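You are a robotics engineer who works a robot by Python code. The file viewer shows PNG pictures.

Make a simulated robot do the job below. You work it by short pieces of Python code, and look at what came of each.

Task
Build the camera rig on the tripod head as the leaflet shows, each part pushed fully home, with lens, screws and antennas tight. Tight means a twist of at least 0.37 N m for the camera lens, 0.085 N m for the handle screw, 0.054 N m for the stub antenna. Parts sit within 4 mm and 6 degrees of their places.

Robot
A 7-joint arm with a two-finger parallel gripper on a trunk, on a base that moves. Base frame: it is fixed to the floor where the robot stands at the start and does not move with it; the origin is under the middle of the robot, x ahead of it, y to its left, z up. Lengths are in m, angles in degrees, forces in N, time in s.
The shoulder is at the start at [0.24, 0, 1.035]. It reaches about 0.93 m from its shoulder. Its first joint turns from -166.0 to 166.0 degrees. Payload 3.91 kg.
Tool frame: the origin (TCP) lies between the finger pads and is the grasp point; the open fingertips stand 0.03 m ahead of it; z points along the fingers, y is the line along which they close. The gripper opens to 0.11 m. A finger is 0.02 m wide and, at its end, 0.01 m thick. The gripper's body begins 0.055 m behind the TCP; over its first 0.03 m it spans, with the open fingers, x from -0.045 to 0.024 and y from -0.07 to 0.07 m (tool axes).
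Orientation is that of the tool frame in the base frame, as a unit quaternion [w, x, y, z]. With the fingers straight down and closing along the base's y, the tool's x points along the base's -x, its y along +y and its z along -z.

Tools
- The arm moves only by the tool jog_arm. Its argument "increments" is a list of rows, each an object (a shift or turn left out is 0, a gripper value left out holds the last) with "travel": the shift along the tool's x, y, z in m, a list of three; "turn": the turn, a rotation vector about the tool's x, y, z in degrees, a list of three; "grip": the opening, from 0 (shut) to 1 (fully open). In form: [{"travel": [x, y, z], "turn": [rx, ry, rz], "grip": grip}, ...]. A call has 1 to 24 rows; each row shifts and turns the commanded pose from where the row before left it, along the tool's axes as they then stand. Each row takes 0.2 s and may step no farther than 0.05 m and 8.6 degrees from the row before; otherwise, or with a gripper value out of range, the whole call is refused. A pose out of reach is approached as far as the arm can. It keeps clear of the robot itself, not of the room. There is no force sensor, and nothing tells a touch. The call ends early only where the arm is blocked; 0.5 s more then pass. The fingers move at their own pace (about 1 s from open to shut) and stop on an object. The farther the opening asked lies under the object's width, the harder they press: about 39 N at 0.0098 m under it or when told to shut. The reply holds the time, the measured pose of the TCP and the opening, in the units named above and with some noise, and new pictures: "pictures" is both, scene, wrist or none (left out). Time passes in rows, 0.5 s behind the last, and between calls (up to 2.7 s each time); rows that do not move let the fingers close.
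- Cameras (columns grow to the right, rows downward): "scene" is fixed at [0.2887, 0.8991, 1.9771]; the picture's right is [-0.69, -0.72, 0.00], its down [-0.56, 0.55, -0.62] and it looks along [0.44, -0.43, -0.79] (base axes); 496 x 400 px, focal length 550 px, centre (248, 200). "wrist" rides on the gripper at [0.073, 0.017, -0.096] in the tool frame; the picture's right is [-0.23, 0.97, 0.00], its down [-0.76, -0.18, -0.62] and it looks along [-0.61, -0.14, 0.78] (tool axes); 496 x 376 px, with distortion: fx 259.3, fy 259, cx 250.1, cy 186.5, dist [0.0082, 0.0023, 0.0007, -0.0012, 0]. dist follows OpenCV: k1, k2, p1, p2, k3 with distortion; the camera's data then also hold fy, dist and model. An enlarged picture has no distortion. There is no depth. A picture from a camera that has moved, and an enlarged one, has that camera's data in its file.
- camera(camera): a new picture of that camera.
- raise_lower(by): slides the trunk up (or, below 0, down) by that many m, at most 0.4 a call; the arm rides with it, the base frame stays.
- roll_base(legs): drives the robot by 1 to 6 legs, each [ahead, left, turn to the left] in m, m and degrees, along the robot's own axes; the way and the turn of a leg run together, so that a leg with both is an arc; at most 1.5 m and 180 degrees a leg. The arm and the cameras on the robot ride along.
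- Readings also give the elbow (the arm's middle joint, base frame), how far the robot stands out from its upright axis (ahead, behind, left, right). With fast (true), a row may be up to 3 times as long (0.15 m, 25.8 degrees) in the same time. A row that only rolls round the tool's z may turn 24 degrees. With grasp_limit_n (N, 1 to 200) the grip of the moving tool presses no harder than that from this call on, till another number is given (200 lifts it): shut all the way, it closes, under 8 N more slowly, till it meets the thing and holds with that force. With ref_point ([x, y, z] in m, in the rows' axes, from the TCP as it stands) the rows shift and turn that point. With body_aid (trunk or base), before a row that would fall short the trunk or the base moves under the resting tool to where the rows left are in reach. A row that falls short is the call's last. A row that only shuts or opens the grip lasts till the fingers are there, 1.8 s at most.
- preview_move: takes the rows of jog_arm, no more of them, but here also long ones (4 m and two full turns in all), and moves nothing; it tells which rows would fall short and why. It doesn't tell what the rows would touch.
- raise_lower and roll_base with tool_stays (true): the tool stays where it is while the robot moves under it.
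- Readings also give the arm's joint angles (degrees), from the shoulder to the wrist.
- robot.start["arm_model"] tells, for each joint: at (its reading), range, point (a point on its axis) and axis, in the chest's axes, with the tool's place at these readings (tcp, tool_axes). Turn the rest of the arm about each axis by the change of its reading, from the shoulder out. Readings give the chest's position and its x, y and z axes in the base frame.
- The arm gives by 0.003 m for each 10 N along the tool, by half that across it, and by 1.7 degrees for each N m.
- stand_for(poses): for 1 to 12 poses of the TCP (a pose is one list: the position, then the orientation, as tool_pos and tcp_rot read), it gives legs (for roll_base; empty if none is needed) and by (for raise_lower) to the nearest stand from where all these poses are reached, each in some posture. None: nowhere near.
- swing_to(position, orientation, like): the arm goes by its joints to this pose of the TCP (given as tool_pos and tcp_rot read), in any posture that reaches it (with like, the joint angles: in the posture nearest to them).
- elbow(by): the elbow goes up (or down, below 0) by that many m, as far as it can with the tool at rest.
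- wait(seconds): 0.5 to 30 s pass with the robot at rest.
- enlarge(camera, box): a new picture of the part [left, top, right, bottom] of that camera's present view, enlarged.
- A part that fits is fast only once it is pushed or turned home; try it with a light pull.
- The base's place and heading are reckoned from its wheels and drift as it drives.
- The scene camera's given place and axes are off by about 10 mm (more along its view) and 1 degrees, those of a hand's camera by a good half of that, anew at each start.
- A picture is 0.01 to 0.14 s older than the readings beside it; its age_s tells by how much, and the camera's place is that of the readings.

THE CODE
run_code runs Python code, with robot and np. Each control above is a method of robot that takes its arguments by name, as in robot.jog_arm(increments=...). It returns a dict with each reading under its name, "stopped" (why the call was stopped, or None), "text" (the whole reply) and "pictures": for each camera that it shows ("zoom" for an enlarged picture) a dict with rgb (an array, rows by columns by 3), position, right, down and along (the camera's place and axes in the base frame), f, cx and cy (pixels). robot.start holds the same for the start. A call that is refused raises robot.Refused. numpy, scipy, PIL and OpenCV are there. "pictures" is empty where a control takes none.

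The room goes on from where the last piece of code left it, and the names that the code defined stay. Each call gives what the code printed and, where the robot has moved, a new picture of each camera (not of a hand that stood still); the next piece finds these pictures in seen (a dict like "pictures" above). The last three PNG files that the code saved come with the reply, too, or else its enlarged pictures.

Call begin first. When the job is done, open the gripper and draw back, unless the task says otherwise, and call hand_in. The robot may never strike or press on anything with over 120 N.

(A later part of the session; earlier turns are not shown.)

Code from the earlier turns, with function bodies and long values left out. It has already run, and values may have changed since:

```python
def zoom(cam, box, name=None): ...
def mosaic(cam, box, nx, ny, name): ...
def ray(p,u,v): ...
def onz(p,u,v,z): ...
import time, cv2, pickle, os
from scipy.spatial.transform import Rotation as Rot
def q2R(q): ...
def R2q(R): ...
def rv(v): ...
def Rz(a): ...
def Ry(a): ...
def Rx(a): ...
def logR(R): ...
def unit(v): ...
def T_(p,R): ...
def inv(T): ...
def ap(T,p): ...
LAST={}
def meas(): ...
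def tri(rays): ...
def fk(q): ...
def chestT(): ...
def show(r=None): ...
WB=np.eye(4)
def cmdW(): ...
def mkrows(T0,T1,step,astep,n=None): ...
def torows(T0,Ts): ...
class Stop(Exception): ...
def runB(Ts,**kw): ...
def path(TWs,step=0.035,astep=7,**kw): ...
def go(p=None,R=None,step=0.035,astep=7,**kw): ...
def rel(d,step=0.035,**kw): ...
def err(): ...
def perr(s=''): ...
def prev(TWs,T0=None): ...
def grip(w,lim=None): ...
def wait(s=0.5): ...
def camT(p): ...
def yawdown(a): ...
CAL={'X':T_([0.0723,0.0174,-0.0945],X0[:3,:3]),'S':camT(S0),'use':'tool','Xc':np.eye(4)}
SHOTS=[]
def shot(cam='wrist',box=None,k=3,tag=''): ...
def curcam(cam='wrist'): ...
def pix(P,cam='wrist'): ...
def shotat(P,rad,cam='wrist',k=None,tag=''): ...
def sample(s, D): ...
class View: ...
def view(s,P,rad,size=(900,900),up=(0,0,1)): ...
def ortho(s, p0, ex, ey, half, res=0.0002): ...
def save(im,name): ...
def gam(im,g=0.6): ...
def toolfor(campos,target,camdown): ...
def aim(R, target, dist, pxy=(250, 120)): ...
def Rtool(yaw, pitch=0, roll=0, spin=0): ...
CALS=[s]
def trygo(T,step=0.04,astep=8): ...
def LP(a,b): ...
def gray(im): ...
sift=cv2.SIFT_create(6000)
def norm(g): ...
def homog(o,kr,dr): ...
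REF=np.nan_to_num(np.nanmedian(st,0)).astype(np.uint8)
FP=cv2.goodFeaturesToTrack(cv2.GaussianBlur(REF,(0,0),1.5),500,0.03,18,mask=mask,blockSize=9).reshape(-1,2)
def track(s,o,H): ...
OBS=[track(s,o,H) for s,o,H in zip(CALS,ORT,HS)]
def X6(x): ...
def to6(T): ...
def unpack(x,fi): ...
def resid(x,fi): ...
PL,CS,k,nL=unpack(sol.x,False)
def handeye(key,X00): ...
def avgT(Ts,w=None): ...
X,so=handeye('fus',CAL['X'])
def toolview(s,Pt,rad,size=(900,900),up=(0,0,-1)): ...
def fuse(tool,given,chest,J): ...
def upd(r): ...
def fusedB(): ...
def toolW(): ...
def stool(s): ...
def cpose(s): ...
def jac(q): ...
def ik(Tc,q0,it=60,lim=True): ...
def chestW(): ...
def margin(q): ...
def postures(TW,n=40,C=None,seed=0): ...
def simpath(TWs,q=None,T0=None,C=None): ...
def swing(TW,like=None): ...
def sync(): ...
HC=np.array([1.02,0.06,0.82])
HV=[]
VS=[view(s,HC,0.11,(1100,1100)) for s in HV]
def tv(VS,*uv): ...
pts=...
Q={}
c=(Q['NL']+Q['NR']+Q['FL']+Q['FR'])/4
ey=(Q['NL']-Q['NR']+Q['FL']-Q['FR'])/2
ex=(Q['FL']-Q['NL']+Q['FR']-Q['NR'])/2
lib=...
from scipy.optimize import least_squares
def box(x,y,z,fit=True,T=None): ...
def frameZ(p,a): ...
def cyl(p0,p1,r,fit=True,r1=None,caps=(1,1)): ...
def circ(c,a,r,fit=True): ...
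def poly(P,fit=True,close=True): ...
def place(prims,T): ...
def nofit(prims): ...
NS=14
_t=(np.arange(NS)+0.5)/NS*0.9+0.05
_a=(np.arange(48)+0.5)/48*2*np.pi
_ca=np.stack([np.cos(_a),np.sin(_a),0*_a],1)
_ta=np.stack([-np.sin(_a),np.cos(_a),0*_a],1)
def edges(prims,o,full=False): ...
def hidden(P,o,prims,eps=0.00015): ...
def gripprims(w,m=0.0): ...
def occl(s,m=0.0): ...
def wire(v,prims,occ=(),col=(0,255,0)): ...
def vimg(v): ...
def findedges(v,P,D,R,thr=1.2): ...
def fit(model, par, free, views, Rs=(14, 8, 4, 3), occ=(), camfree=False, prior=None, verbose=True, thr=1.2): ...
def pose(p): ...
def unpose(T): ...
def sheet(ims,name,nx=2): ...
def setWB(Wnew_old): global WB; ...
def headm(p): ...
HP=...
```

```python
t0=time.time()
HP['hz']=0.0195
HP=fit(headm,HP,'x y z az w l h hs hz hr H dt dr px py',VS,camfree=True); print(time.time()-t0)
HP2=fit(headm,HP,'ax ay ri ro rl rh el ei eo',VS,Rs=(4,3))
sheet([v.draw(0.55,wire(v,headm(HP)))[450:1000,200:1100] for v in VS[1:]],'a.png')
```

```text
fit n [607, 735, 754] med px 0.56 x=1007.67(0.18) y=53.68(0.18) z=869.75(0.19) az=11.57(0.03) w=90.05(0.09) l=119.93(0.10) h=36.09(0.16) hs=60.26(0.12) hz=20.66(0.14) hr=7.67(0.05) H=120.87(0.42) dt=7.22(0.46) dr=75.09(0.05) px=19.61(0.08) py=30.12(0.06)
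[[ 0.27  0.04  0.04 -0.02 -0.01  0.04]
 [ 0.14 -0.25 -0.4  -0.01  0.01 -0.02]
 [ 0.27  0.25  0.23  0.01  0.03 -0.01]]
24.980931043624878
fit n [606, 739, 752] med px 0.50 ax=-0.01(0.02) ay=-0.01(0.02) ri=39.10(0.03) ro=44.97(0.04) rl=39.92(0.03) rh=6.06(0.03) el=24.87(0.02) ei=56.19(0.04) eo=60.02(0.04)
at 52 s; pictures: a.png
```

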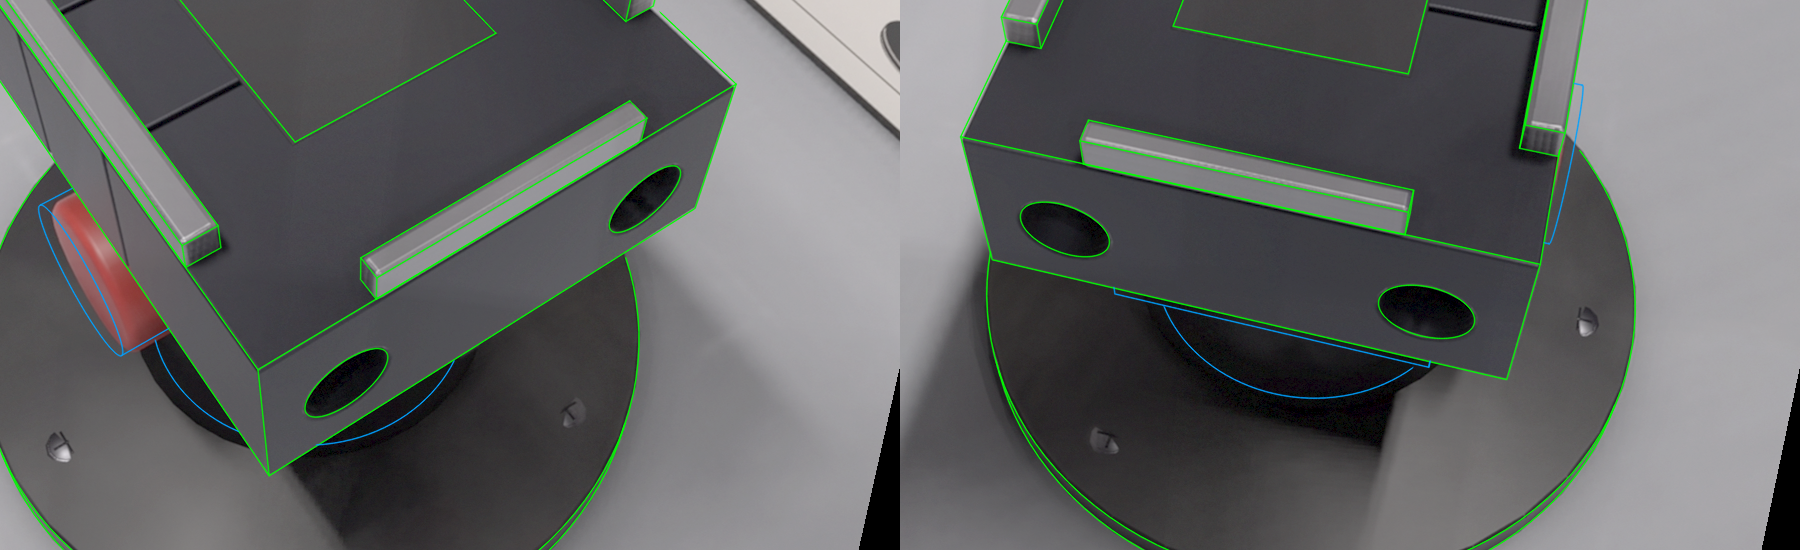

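```python
lib = r'''
def fit(model,par,free,views,Rs=(14,8,4,3,3),occ=(),camfree=False,prior=None,verbose=True,thr=1.2,camsd=(.3,.04)):
    par=dict(par); free=free.split() if isinstance(free,str) else list(free); p00=dict(par)
    sc=np.array([1.0 if k.startswith('a') else 1e-3 for k in free]); nv=len(views); nf=len(free); dc=np.zeros((nv,6))
    two=model.__code__.co_argcount>1; mm=np.array([1e-3,1e-3,1e-3,1,1,1])
    base=[cpose(v.s).copy() for v in views]
    def setcam(i,d):
        views[i].s['fix']=base[i]@inv(CAL['X'])@X6(d*mm)@CAL['X']
    nx=nf+(6*nv if camfree else 0)
    for R in Rs:
        Js=[];rs=[];ws=[];ns=[]
        pp=[dict(par,**{k:par[k]+0.02*s}) for k,s in zip(free,sc)]
        if not two: pr=model(par); prs=[model(p) for p in pp]
        for iv,v in enumerate(views):
            if two: pr=model(par,v); prs=[model(p,v) for p in pp]
            o=v.T[:3,3]; P,D,F,I=edges(pr,o); idx=np.flatnonzero(F)
            idx=idx[~hidden(P[idx],o,list(pr)+list(occ)+occl(v.s,0.001))]
            if len(idx)==0: ns.append(0); continue
            q,n,ok,b=findedges(v,P[idx],D[idx],R,thr); idx=idx[ok]; q=q[ok]; n=n[ok]; ns.append(len(idx))
            if len(idx)==0: continue
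            rr=lambda P_:((v.proj(P_)-q)*n).sum(1)
            r0=rr(P[idx]); J=np.zeros((len(idx),nx))
            for j,p in enumerate(prs): J[:,j]=(rr(edges(p,o)[0][idx])-r0)/0.02
            if camfree:
                for j in range(6):
                    setcam(iv,dc[iv]+0.01*np.eye(6)[j]); J[:,nf+6*iv+j]=(rr(P[idx])-r0)/0.01
                setcam(iv,dc[iv])
            Js.append(J); rs.append(r0); ws.append(np.clip(b[ok]/4,0.4,1)*0.5)
        J=np.vstack(Js); r0=np.concatenate(rs); w=np.concatenate(ws)
        psd=np.array([(prior or {}).get(k,30) for k in free]+([camsd[0]]*3+[camsd[1]]*3)*(nv if camfree else 0),float)
        x0=np.r_[[(par[k]-p00[k])/s for k,s in zip(free,sc)],dc.ravel() if camfree else []]
        x=np.zeros(nx)
        for it in range(25):
            c=max(R/3,1.0)*(1+2*0.7**it); r=r0+J@x; W=w**2/(1+(r/c)**2)
            A=(J*W[:,None]).T@J+np.diag(psd**-2.); x=-np.linalg.solve(A,(J*W[:,None]).T@r0+x0/psd**2)
        par.update({k:par[k]+a*s for k,a,s in zip(free,x,sc)})
        if camfree:
            dc=dc+x[nf:].reshape(nv,6)
            for iv in range(nv): setcam(iv,dc[iv])
    sd=np.sqrt(np.diag(np.linalg.inv(A)))
    if verbose:
        print('fit n',ns,'med px %.2f'%np.median(np.abs(r)),' '.join('%s=%.2f(%.2f)'%(k,par[k]/s,e) for k,s,e in zip(free,sc,sd)))
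        if camfree and verbose>1: print(dc.round(2))
    fit.dc=dc
    return par
'''
open('lib6.py','w').write(lib); exec(lib)
Hn=inv(T_([HP['x'],HP['y'],HP['z']-0.12],Rz(HP['az'])))
Xs,so=handeye('fus',CAL['X']) if 0 else (None,so)
setWB(Hn)
HP.update(x=0,y=0,z=0.12,az=0,w=0.09,l=0.12,h=0.036,hs=0.06,H=0.12,dt=0.0065)
HEAD=headm(HP)
# leaflet points in the new frame, by triangulation
PLW=np.full((len(FP),3),np.nan)
rays=[[] for _ in FP]
for s,(ok,o) in zip(CALS,OBS):
    C=cpose(s)
    for i,d in zip(ok,o): rays[i].append((C[:3,3],C[:3,:3]@unit([d[0],d[1],1])))
for i,r_ in enumerate(rays):
    if len(r_)>=6: PLW[i]=tri(r_)[0]
g=~np.isnan(PLW[:,0])
# similarity from the exact planar solution
A=PL[g]-PL[g].mean(0); B=PLW[g]-PLW[g].mean(0); Rr=Rot.align_vectors(B,A)[0].as_matrix(); sc_=np.sum((A@Rr.T)*B)/np.sum(A*A)
PLW=(PL-PL[g].mean(0))@Rr.T*sc_+PLW[g].mean(0); print(sc_,np.abs(A@Rr.T*sc_-B).mean())
LN=Rr@nL; print(LN,PLW.min(0),PLW.max(0))
# scene camera: start-of-run pictures
imgA=None
print(cmdW(),chestW())
path([T_([-0.25,-0.15,0.42],Rtool(-20,10))]); wait(0.8); perr()
sS=shot('scene',box=[60,15,420,380],k=5,tag='scene0')
save(gam(ortho(sS,[0,0.05,0.0],[0,-1,0],[1,0,0],(0.65,0.35),0.0007),0.7),'a.png')
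```

```text
0.9460688217735942 0.00010583637846609483
[-0.8653  0.0045  0.5012] [ 0.1633 -0.2024  0.0294] [0.2972 0.1746 0.2589]
[[-0.3841  0.9175  0.1029 -0.0092]
 [ 0.8863  0.3977 -0.2375  0.0803]
 [-0.2588 -0.     -0.9659  0.231 ]
 [ 0.      0.      0.      1.    ]] [[ 1.      0.      0.     -0.5741]
 [-0.      1.      0.      0.1494]
 [ 0.      0.      1.      0.3853]
 [ 0.      0.      0.      1.    ]]
 pos [-0.2491 -0.1488  0.4208] err mm [0.9 1.2 0.8] deg [ 0.18  0.06 -0.17] w 0.11 J [116, 99, -55, 121, 112, -106, 32]
at 55 s; pictures: scene, wrist, a.png
```

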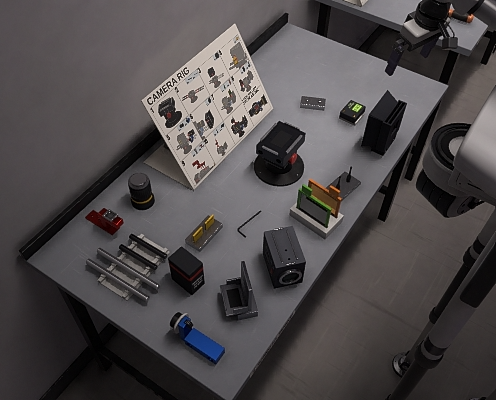

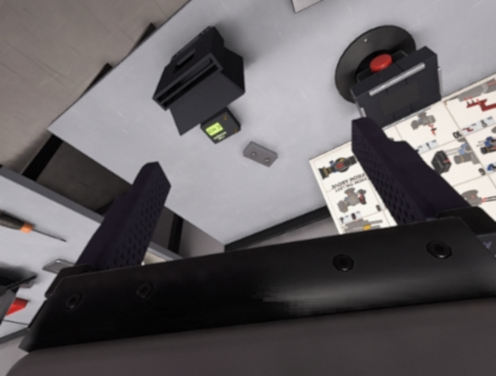

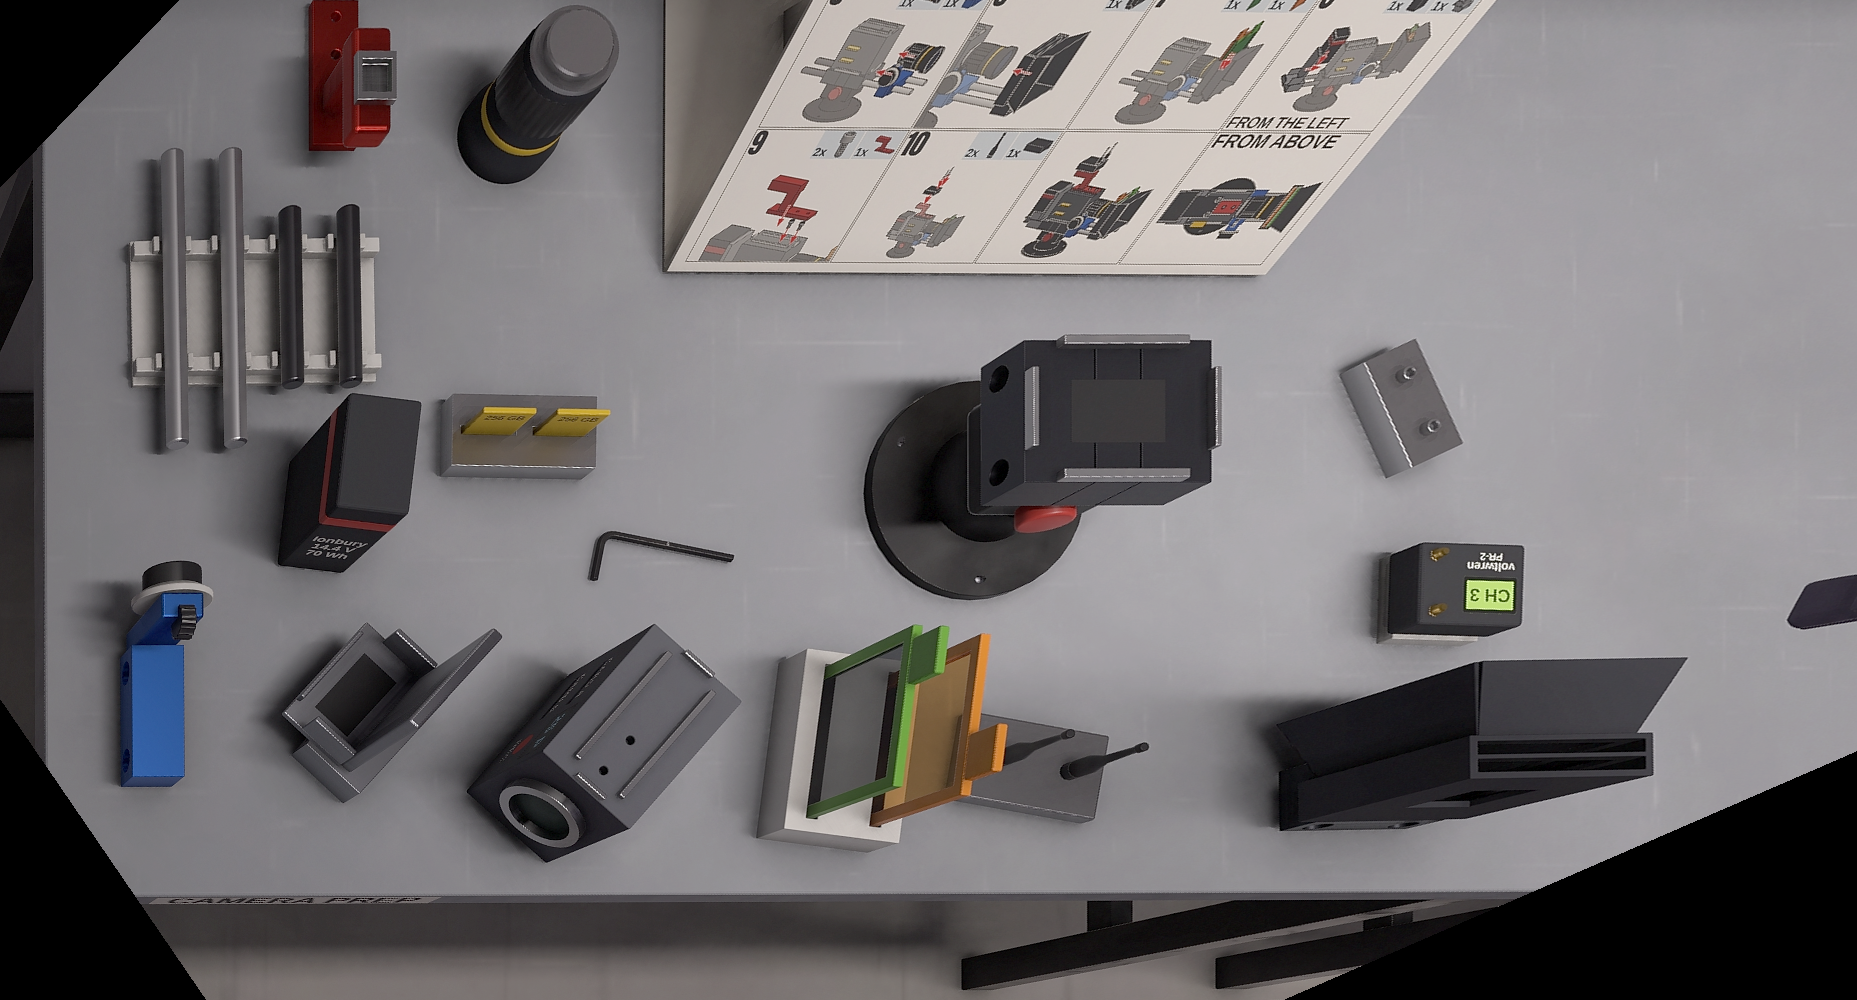

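```python
LO2=PLW.mean(0); LEX=unit(np.cross([0,0,1],LN)); LEY=np.cross(LN,LEX); print(LO2,LEX,LEY)
hf=(0.23,0.18); rs_=0.0003; NX,NY=int(2*hf[0]/rs_),int(2*hf[1]/rs_)
FP2=np.stack([(PLW-LO2)@LEX/rs_+NX/2-0.5,-(PLW-LO2)@LEY/rs_+NY/2-0.5],1).astype(np.float32)
H2,_=cv2.findHomography(FP,FP2); REF2=cv2.warpPerspective(REF,H2,(NX,NY),flags=cv2.INTER_CUBIC)
kr2,dr2=sift.detectAndCompute(REF2,None)
def leafobs(s,cc=0.85):
    o=norm(gray(ortho(s,LO2,LEX,LEY,hf,rs_))); H,n=homog(o,kr2,dr2)
    w=cv2.warpPerspective(o,H,(NX,NY),flags=cv2.INTER_CUBIC|cv2.WARP_INVERSE_MAP)
    q,stt,e=cv2.calcOpticalFlowPyrLK(REF2,w,FP2.copy(),None,winSize=(25,25),maxLevel=0); ok=[]
    for i,(a,b) in enumerate(zip(FP2,q)):
        if not stt[i] or np.linalg.norm(a-b)>3: continue
        pa=cv2.getRectSubPix(REF2,(25,25),tuple(map(float,a))).astype(np.float32); pb=cv2.getRectSubPix(w,(25,25),tuple(map(float,b))).astype(np.float32)
        if pb.std()>1 and np.corrcoef(pa.ravel(),pb.ravel())[0,1]>cc: ok.append(i)
    ok=np.array(ok); qq=cv2.perspectiveTransform(q[ok][None],H)[0]
    P=LO2+(qq[:,:1]+0.5-NX/2)*rs_*LEX-(qq[:,1:]+0.5-NY/2)*rs_*LEY
    c=ap(inv(cpose(s)),P); return PLW[ok],c[:,:2]/c[:,2:]
mm=np.array([1e-3,1e-3,1e-3,1,1,1])
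Pw,o=leafobs(sS,0.75); print(len(Pw))
C0=CAL['S'].copy()
def fl(x):
    c=ap(inv(C0@X6(x*mm)),Pw); return ((c[:,:2]/c[:,2:]-o)*2700).ravel()
so=least_squares(fl,np.zeros(6),loss='soft_l1',f_scale=0.5); print(so.x,np.sqrt(np.mean(so.fun**2)))
CAL['S']=C0@X6(so.x*mm)
v=view(sS,[0,0,0.07],0.12,(500,500))
p=fit(headm,HP,'x y z',[v],Rs=(6,4,3),prior={'z':0.3})
save(cv2.resize(v.draw(0.55,wire(v,HEAD)),None,fx=2,fy=2),'a.png')
```

```text
[ 0.2219 -0.0099  0.1303] [-0.0052 -1.      0.    ] [ 0.5012 -0.0026  0.8653]
484
[-2.6661 -5.9921 10.6816  0.1979  0.6749 -0.1623] 0.10940684061225567
fit n [724] med px 0.56 x=0.36(0.15) y=-1.22(0.26) z=119.69(0.29)
at 55 s; pictures: a.png
```

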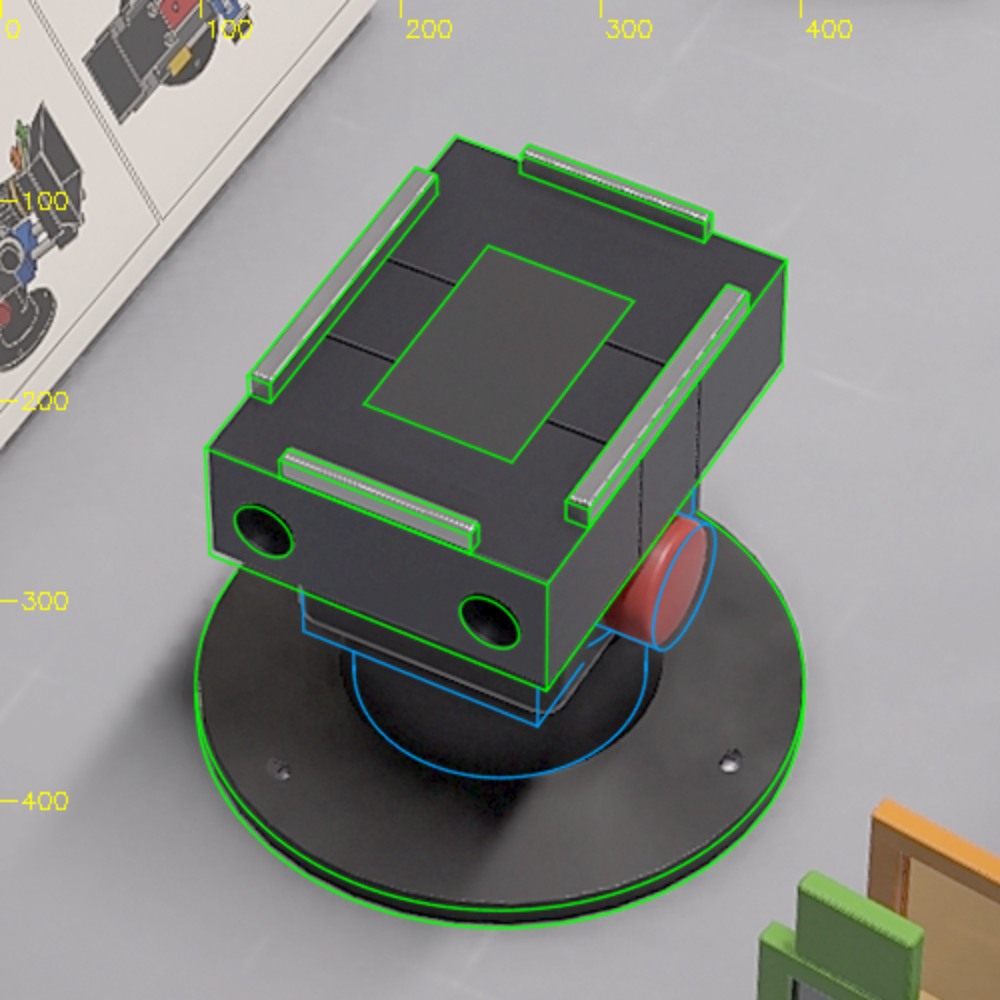

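```python
def baseW():
    x,y,h=LAST['robot x, y, heading']; return WB@T_([x,y,0],Rz(h))
def roll(legs,**kw):
    r=upd(robot.roll_base(legs=[[float(a) for a in l] for l in legs],**kw))
    if r['stopped']: print('STOPPED',r['text'])
    wait(0.6); sync(); B=baseW(); print('base',B[:2,3],np.degrees(np.arctan2(B[1,0],B[0,0])).round(1))
def resync():
    swing(toolW(),LAST['joint angles'])
path([T_([-0.06,0.03,0.30],Rtool(0,10))]); perr()
roll([[0.06,0.12,0]]); show()
resync(); perr()
T=aim(Rtool(-10,15),[0.06,0,0.10],0.36,(250,115)); print(T[:3,3]); trygo(T); wait(0.8); perr()
s=shot('wrist',box=[80,0,420,230],k=4,tag='loc')
Pw,o=leafobs(s); C0=cpose(s).copy()
so=least_squares(fl,np.zeros(6),loss='soft_l1',f_scale=0.5); C1=C0@X6(so.x*mm); print(len(Pw),to6(C1@inv(C0))/mm)
v=view(s,[0,0,0.07],0.12,(1000,1000)); p=fit(headm,HP,'x y z az',[v],Rs=(30,20,10,4,3))
save(v.draw(0.55,wire(v,headm(p))),'a.png')
```

```text
pos [-0.0611  0.0287  0.3003] err mm [-1.1 -1.3  0.3] deg [ 0.09  0.16 -0.4 ] w 0.11 J [81, 104, -79, 121, 101, -84, 43]
base [-0.6553  0.2673] -0.4
t 59.8 pos [0.9774, 0.1969, 1.0496] q [0.085, -0.096, 0.992, 0.01] w 0.11 stopped None
  J [80.8, 104.1, -78.8, 121.4, 101.2, -84.5, 42.8] elbow [0.7008, -0.0778, 1.2278] base [0.3121, 0.1842, 11.2] trunk [-0.65, 0.033]
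 pos [-0.0009  0.147   0.3003] err mm [-0.2  0.4  0.5] deg [0.02 0.04 0.04] w 0.11 J [80, 101, -78, 121, 99, -87, 43]
[-0.0512  0.0347  0.3083]
 pos [-0.0503  0.033   0.3091] err mm [ 0.8 -1.7  0.8] deg [0.   0.17 0.15] w 0.11 J [98, 98, -75, 123, 96, -86, 36]
305 [-0.2141 -0.4248 -0.4375  0.0559  0.1005  0.1344]
fit n [741] med px 0.79 x=0.07(0.07) y=0.66(0.04) z=121.11(0.13) az=-0.23(0.04)
at 63 s; pictures: scene, wrist, a.png
```

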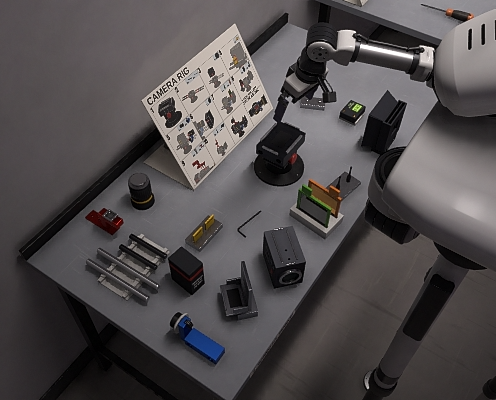

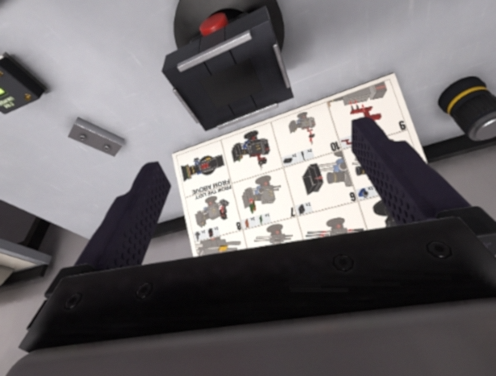

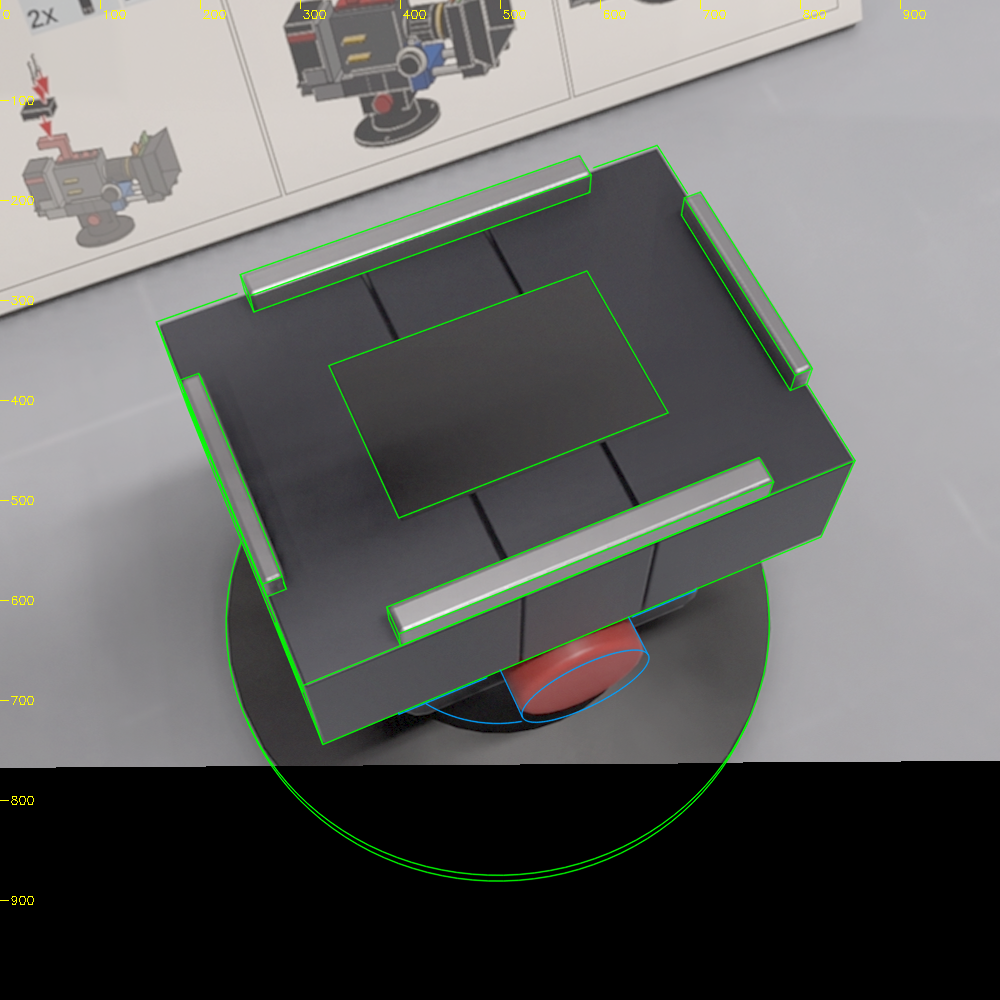

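```python
def applyloc(D,shots=()):
    # D: correction in world (new = D @ old), applied from now on and to the given shots
    global WB
    WB=D@WB
    for s in shots:
        s['WB']=D@s['WB']; s.pop('fix',None)
applyloc(T_([0,-0.0006,0],Rz(0.17)),[s])
def look(P,yaw,pit=5,d=0.3,rad=0.12,k=None,pxy=(250,115),tag='',roll_=0,via=None):
    T=aim(Rtool(yaw,pit,roll_),np.array(P,float),d,pxy)
    Ts=([] if via is None else list(via))+[T]
    t=prev(Ts)
    if not t.startswith('every'): print('SKIP',t); return None
    path(Ts,0.04,8); wait(0.8); perr('look'); return shotat(np.array(P,float),rad,k=k,tag=tag)
RC=np.array([0.14,0.525,0.02])
up=T_([-0.02,0.30,0.32],Rtool(10,10))
s1=look(RC,15,5,0.36,0.15,k=4,via=[up]); s2=look(RC,70,10,0.36,0.15,k=4)
RS=[s1,s2]; VS=[view(s,RC,0.15,(1100,1100)) for s in RS if s]
for v,n in zip(VS,'abc'): save(v.draw(0.6),n+'.png')
```

```text
look pos [0.0635 0.519  0.2456] err mm [ 2.3 -0.3  0.4] deg [-0.13 -0.39  0.06] w 0.11 J [21, 103, -92, 98, 98, -83, 61]
look pos [0.0912 0.4376 0.2392] err mm [-1.6 -1.4  1.6] deg [ 0.01 -0.05 -0.06] w 0.11 J [35, 96, -88, 100, 97, -81, -4]
at 69 s; pictures: scene, wrist, a.png, b.png
```

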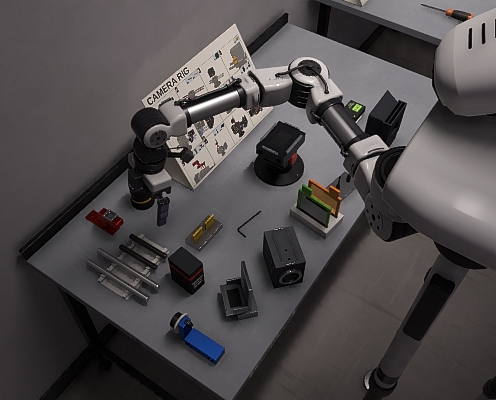

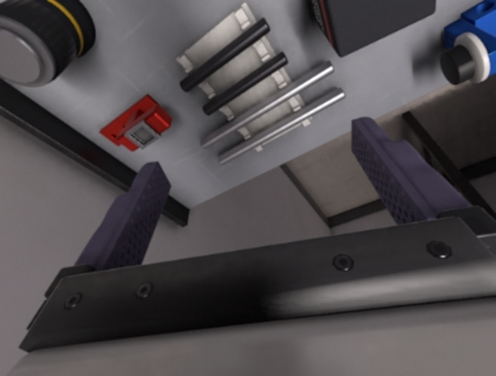

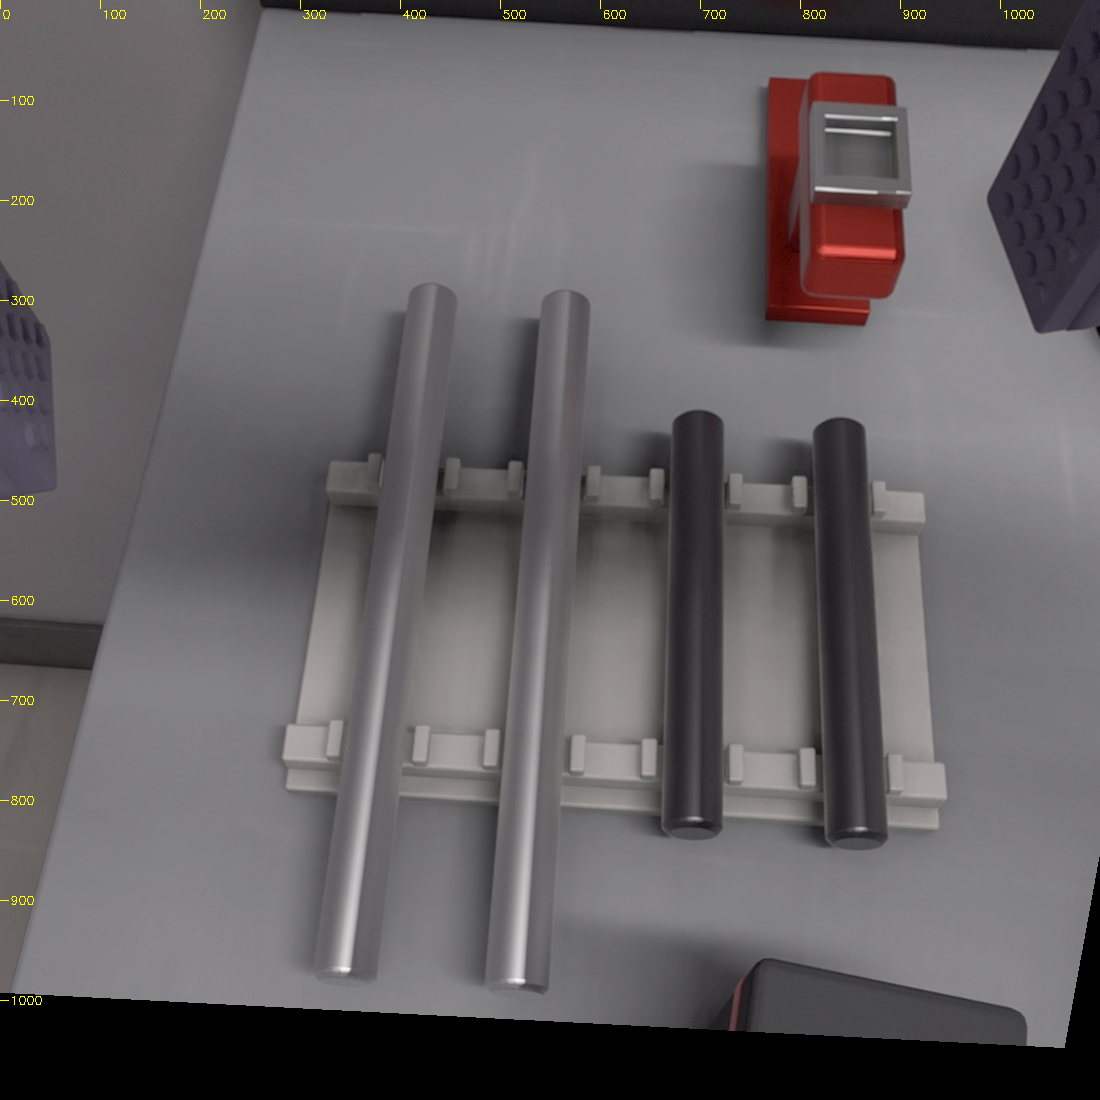

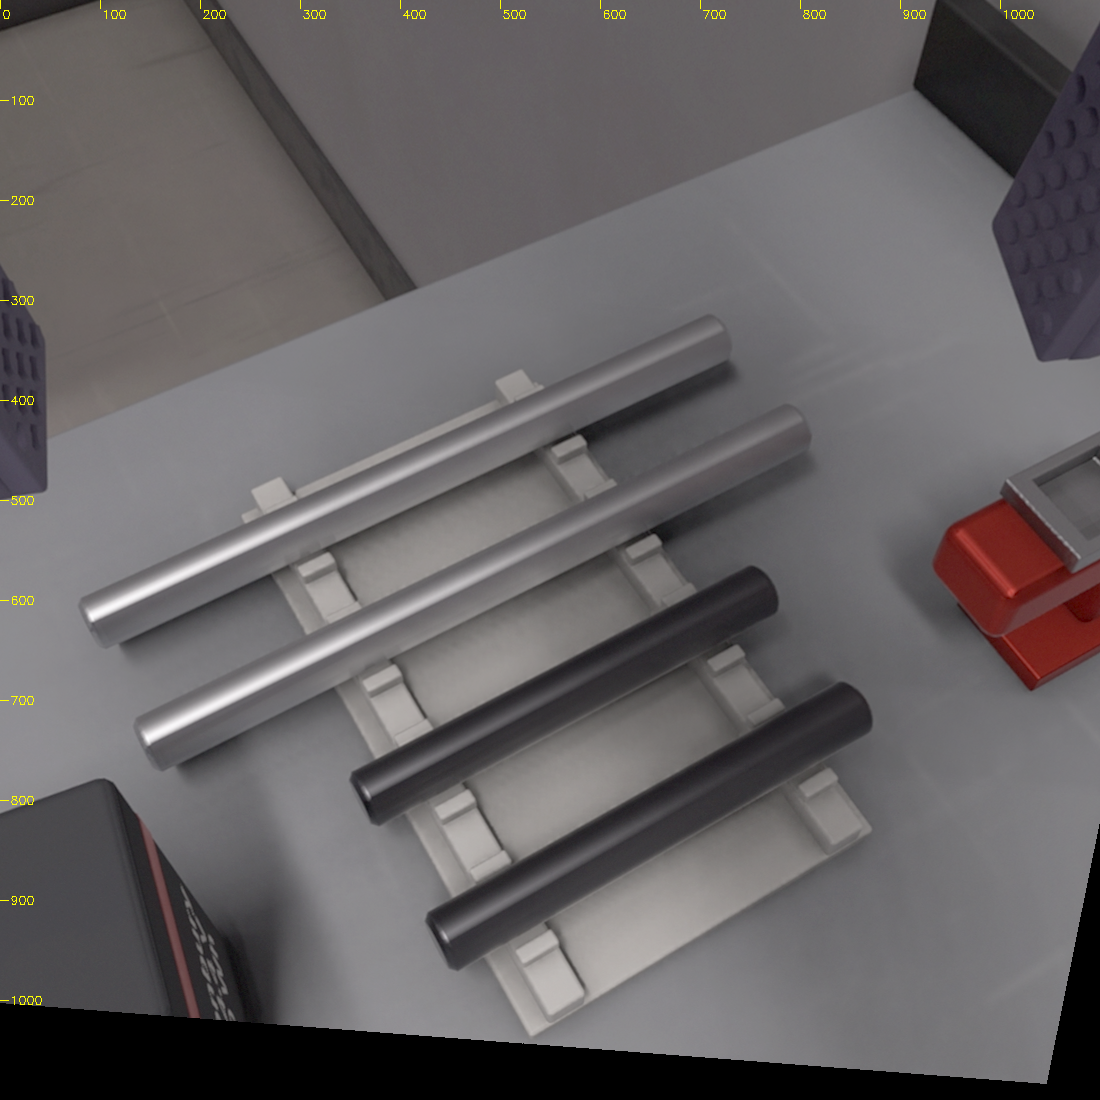

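```python
ends=[[((346,972),(99,622)),((433,298),(718,338))],[((517,983),(155,743)),((566,305),(797,429))],[((692,828),(367,798)),((698,427),(763,591))],[((857,838),(443,942)),((839,434),(856,708))]]
def rodm(p):
    L=p['L']/2; c=p.get('c',0.0015)
    return place([cyl([-L+c,0,0],[L-c,0,0],p['r']),cyl([-L,0,0],[-L+c,0,0],p['r']-c,False,p['r']),cyl([L-c,0,0],[L,0,0],p['r'],False,p['r']-c)],pose(p))
RODS=[]
VS3=VS+[view(sS,RC,0.15,(600,600))]
for e0,e1 in ends:
    a,ea=tv(VS,*e0); b,eb=tv(VS,*e1); c=(a+b)/2
    p=dict(x=c[0],y=c[1],z=c[2],az=np.degrees(np.arctan2(*(b-a)[[1,0]])),ay=0,L=np.linalg.norm(b-a)+0.002,r=0.0075); print(a,b,ea,eb)
    p=fit(rodm,p,'x y z az L r',VS,Rs=(8,5,3)); RODS.append(p)
pr=sum([rodm(p) for p in RODS],[])
sheet([VS[1].draw(0.6,wire(VS[1],pr))[250:1050,:950],cv2.resize(VS3[2].draw(0.6,wire(VS3[2],pr)),None,fx=1.4,fy=1.4)],'a.png')
print(tv(VS,(938,827),(533,1036)),tv(VS,(945,766),(560,1002)))
```

```text
[0.0254 0.5637 0.0199] [0.2225 0.567  0.02  ] [0.03 0.03] [0.37 0.37]
fit n [82, 82] med px 0.43 x=123.04(0.14) y=565.28(0.14) z=20.28(0.28) az=0.96(0.07) L=201.21(0.27) r=7.50(0.07)
[0.0261 0.5236 0.0196] [0.2235 0.5267 0.0195] [0.05 0.05] [0.34 0.34]
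fit n [89, 76] med px 0.53 x=123.70(0.13) y=525.17(0.10) z=20.34(0.27) az=0.95(0.07) L=201.03(0.25) r=7.49(0.07)
[0.0659 0.4841 0.0203] [0.1834 0.4859 0.0196] [0. 0.] [0.08 0.08]
fit n [82, 83] med px 0.40 x=124.19(0.11) y=484.84(0.08) z=21.22(0.24) az=0.96(0.10) L=120.77(0.18) r=7.04(0.06)
[0.0664 0.4438 0.0206] [0.1843 0.4456 0.0196] [0.2 0.2] [0.14 0.14]
fit n [88, 81] med px 0.67 x=124.92(0.11) y=444.79(0.07) z=20.94(0.25) az=0.93(0.09) L=120.76(0.18) r=7.14(0.07)
(array([0.076 , 0.4191, 0.0031]), array([0.17, 0.17])) (array([0.0851, 0.4202, 0.0192]), array([2.18, 2.18]))
at 69 s; pictures: a.png
```

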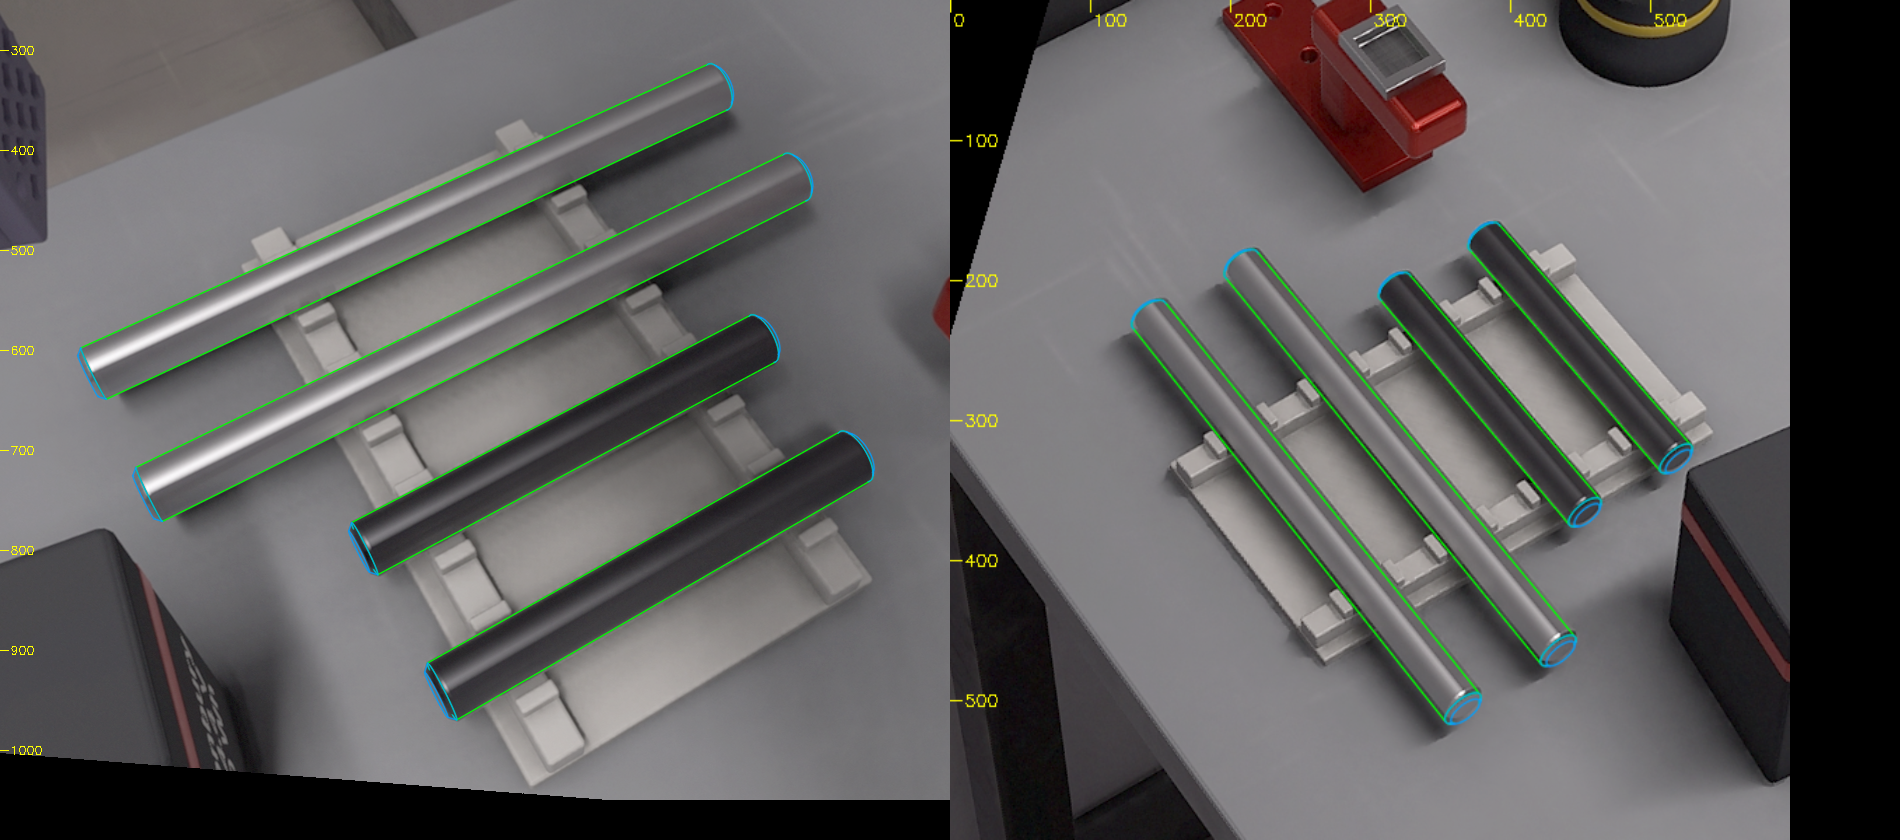

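```python
lib = r'''
def vimg(v):
    if not hasattr(v,'g'):
        v.g=cv2.GaussianBlur(v.img.astype(np.float32),(0,0),1.0)
        v.valid=cv2.erode((v.img.sum(2)>0).astype(np.uint8),np.ones((5,5),np.uint8))
    return v.g
def findedges(v,P,D,R,thr=1.2):
    g=vimg(v); q=v.proj(P); t=v.proj(P+D*1e-4)-q; tl=np.linalg.norm(t,axis=1); t/=tl[:,None]+1e-12; n=np.stack([-t[:,1],t[:,0]],1)
    ks=np.arange(-R-1,R+1.01,0.5); js=np.arange(-3,3.1,1.5)
    S=q[:,None,None,:]+n[:,None,None,:]*ks[None,:,None,None]+t[:,None,None,:]*js[None,None,:,None]-0.5
    S2=S.reshape(len(P),-1,2).astype(np.float32)
    pr=cv2.remap(g,S2[...,0],S2[...,1],cv2.INTER_LINEAR).reshape(len(P),len(ks),len(js),3).mean(2)
    ok=cv2.remap(v.valid,S2[...,0],S2[...,1],cv2.INTER_NEAREST).min(1)>0
    gr=np.linalg.norm(pr[:,2:]-pr[:,:-2],axis=2)/np.sqrt(3); kk=ks[1:-1]
    gain=0.45*(pr[:,1:-1].mean(2)/255+0.01)**-0.55
    pk=np.zeros_like(gr); pk[:,1:-1]=gr[:,1:-1]*((gr[:,1:-1]>=gr[:,:-2])&(gr[:,1:-1]>gr[:,2:])); pk*=gain
    i=np.argmax(np.sqrt(pk)*np.exp(-0.5*(kk/(0.8*R))**2)*(pk>thr),1).clip(1,len(kk)-2); r_=np.arange(len(P))
    a,b,c=gr[r_,i-1],gr[r_,i],gr[r_,i+1]; off=kk[i]+0.5*np.clip(0.5*(a-c)/(a-2*b+c-1e-9),-1,1)
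    ok&=pk[r_,i]>thr
    return q+n*off[:,None],n,ok,pk[r_,i]
def settle(T,n=4,tol=0.0005,atol=0.2,gain=0.9,verbose=True,mask=None):
    for i in range(n+1):
        M=toolW(); e=T[:3,3]-M[:3,3]; a=logR(T[:3,:3]@M[:3,:3].T)
        if mask is not None: e=e*mask
        if (np.linalg.norm(e)<tol and np.linalg.norm(a)<atol) or i==n: break
        C=cmdW(); path([T_(C[:3,3]+gain*e,rv(gain*a)@C[:3,:3])]); wait(0.5)
    if verbose: print('settled',i,(e*1000).round(2),a.round(2))
    return e
'''
open('lib7.py','w').write(lib); exec(lib)
for p in RODS:
    p.update(fit(rodm,p,'x y z az L r',VS,Rs=(4,3)))
VH=[view(s,[0,0,0.07],0.11,(1100,1100)) for s in HV]
p=fit(headm,HP,'x y z az w l h hs hz hr H dr',VH,camfree=True,Rs=(4,3,3))
p=RODS[3]; Rg=Rtool(p['az']); G=T_(ap(pose(p),[-0.008,0,0])*[1,1,0]+[0,0,0.038],Rg)
grip(0.03)
path([T_(G[:3,3]+[0,0,0.10],Rg)]); wait(); perr()
s=shotat(toolW()[:3,3]+[0,0,0.1],0.16,'scene'); v=view(s,toolW()[:3,3]+[0,0,0.1],0.16,(900,900))
def handprims(w):
    return gripprims(w)+[box((-0.045,0.03),(-0.05,0.05),(-0.125,-0.085),False),cyl([0,0,-0.12],[0,0,-0.15],0.05,False),cyl([0,0,-0.15],[0,0,-0.25],0.055,False),box((-0.075,-0.04),(-0.025,0.025),(-0.16,-0.10),False),box((0.065,0.10),(-0.005,0.04),(-0.125,-0.09),False)]
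save(v.draw(0.5,wire(v,place(handprims(0.03),toolW()))),'a.png')
```

```text
fit n [70, 79] med px 0.36 x=123.06(0.18) y=565.28(0.18) z=20.24(0.33) az=0.96(0.09) L=201.22(0.33) r=7.51(0.08)
fit n [87, 75] med px 0.56 x=123.73(0.16) y=525.16(0.12) z=20.34(0.30) az=0.96(0.07) L=200.99(0.29) r=7.51(0.08)
fit n [84, 84] med px 0.42 x=124.20(0.11) y=484.84(0.08) z=21.20(0.24) az=0.96(0.10) L=120.76(0.18) r=7.04(0.06)
fit n [83, 80] med px 0.55 x=124.90(0.11) y=444.72(0.06) z=21.14(0.24) az=0.98(0.09) L=120.69(0.18) r=7.08(0.06)
fit n [582, 737, 728] med px 0.66 x=-0.01(0.18) y=-0.04(0.18) z=119.95(0.19) az=-0.01(0.03) w=90.07(0.08) l=120.17(0.10) h=36.01(0.16) hs=60.54(0.14) hz=21.09(0.13) hr=7.89(0.06) H=120.43(0.25) dr=75.17(0.05)
 pos [0.1173 0.4435 0.1367] err mm [ 0.4 -1.1 -1.3] deg [-0.11  0.16  0.11] w 0.03 J [25, 93, -100, 89, 94, -80, 62]
at 73 s; pictures: scene, wrist, a.png
```

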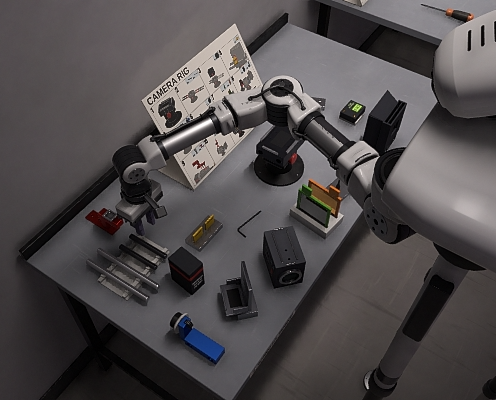

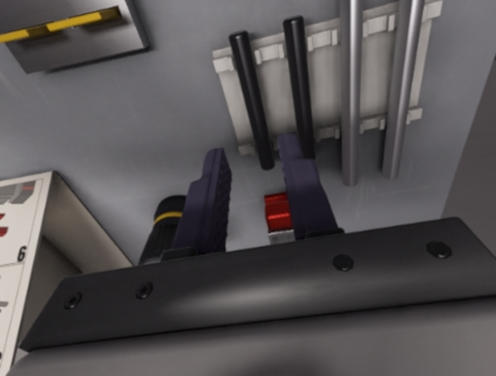

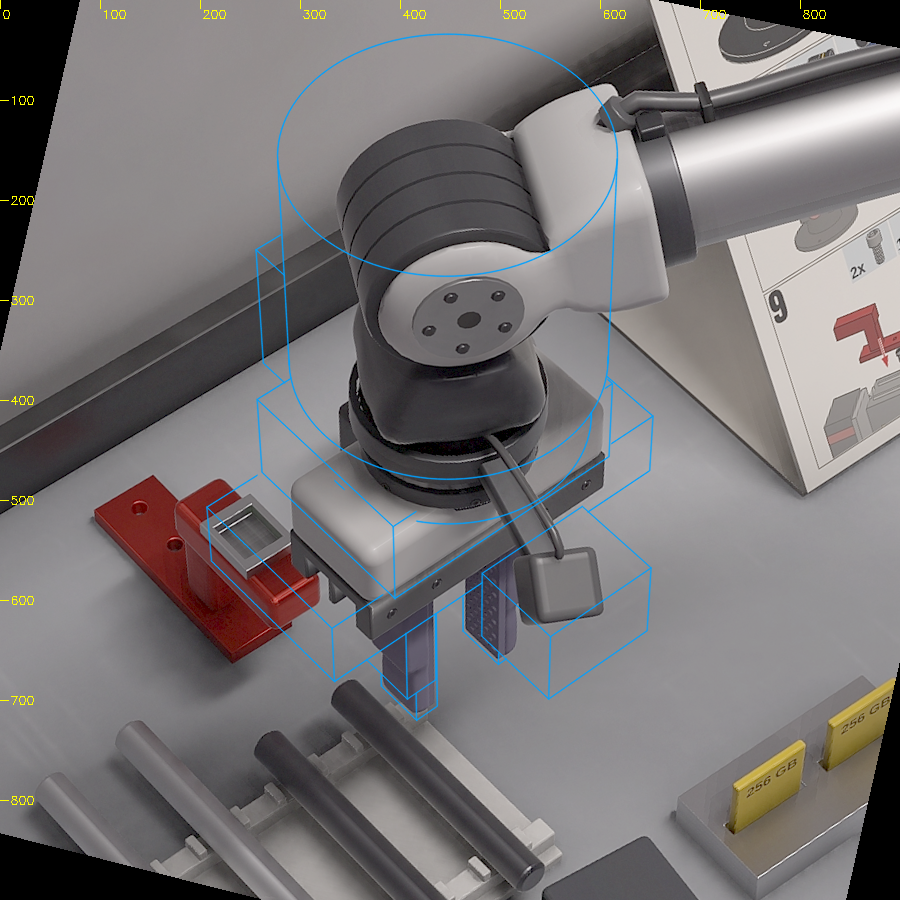

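```python
grip(0.028)
path([T_(G[:3,3]+[0,0,0.035],Rg)],0.03); wait(); settle(T_(G[:3,3]+[0,0,0.035],Rg),tol=0.0007)
rel([0,0,-0.035],0.012); wait(); settle(G,tol=0.0007); perr()
Tg=toolW()
print(grip(0.0)); wait(); perr('closed'); Tg=toolW()
rel([0,0,0.03],0.01); rel([0,0,0.07]); wait(); perr('lifted')
def inhand(prim_model,par,free,rad=0.08,ctr=(0,0,0.015),size=(1300,1000),k=4,**kw):
    T=toolW(); s=shotat(ap(T,ctr),rad,k=k,tag='inhand'); v,T=toolview(s,ctr,rad,size)
    return s,v,T
s,v,T=inhand(rodm,None,None)
RH=inv(Tg)@pose(RODS[3]); print(to6(RH))
save(v.draw(0.55,wire(v,rodm(dict(RODS[3],r=0.0075,L=0.12,**unpose(T@RH))))),'a.png')
```

```text
settled 4 [-0.28  0.18 -0.48] [ 0.1  -0.16 -0.1 ]
settled 4 [ 1.36  1.53 -0.98] [ 0.02 -0.22 -0.13]
 pos [0.1155 0.4431 0.039 ] err mm [-1.1 -1.8  0.3] deg [-0.18  0.28 -0.05] w 0.0285 J [24, 86, -107, 85, 88, -73, 61]
0.0138
closed pos [0.1161 0.4429 0.0394] err mm [-0.5 -1.9  0.7] deg [-0.06 -0.   -0.09] w 0.0138 J [24, 86, -107, 85, 88, -73, 62]
lifted pos [0.1163 0.4446 0.1372] err mm [-0.3 -0.2 -1.5] deg [-0.05  0.11 -0.06] w 0.0138 J [26, 95, -100, 89, 95, -80, 62]
[  -0.0088    0.0016    0.0183    0.1582 -179.9427   -0.1626]
at 89 s; pictures: scene, wrist, a.png
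```

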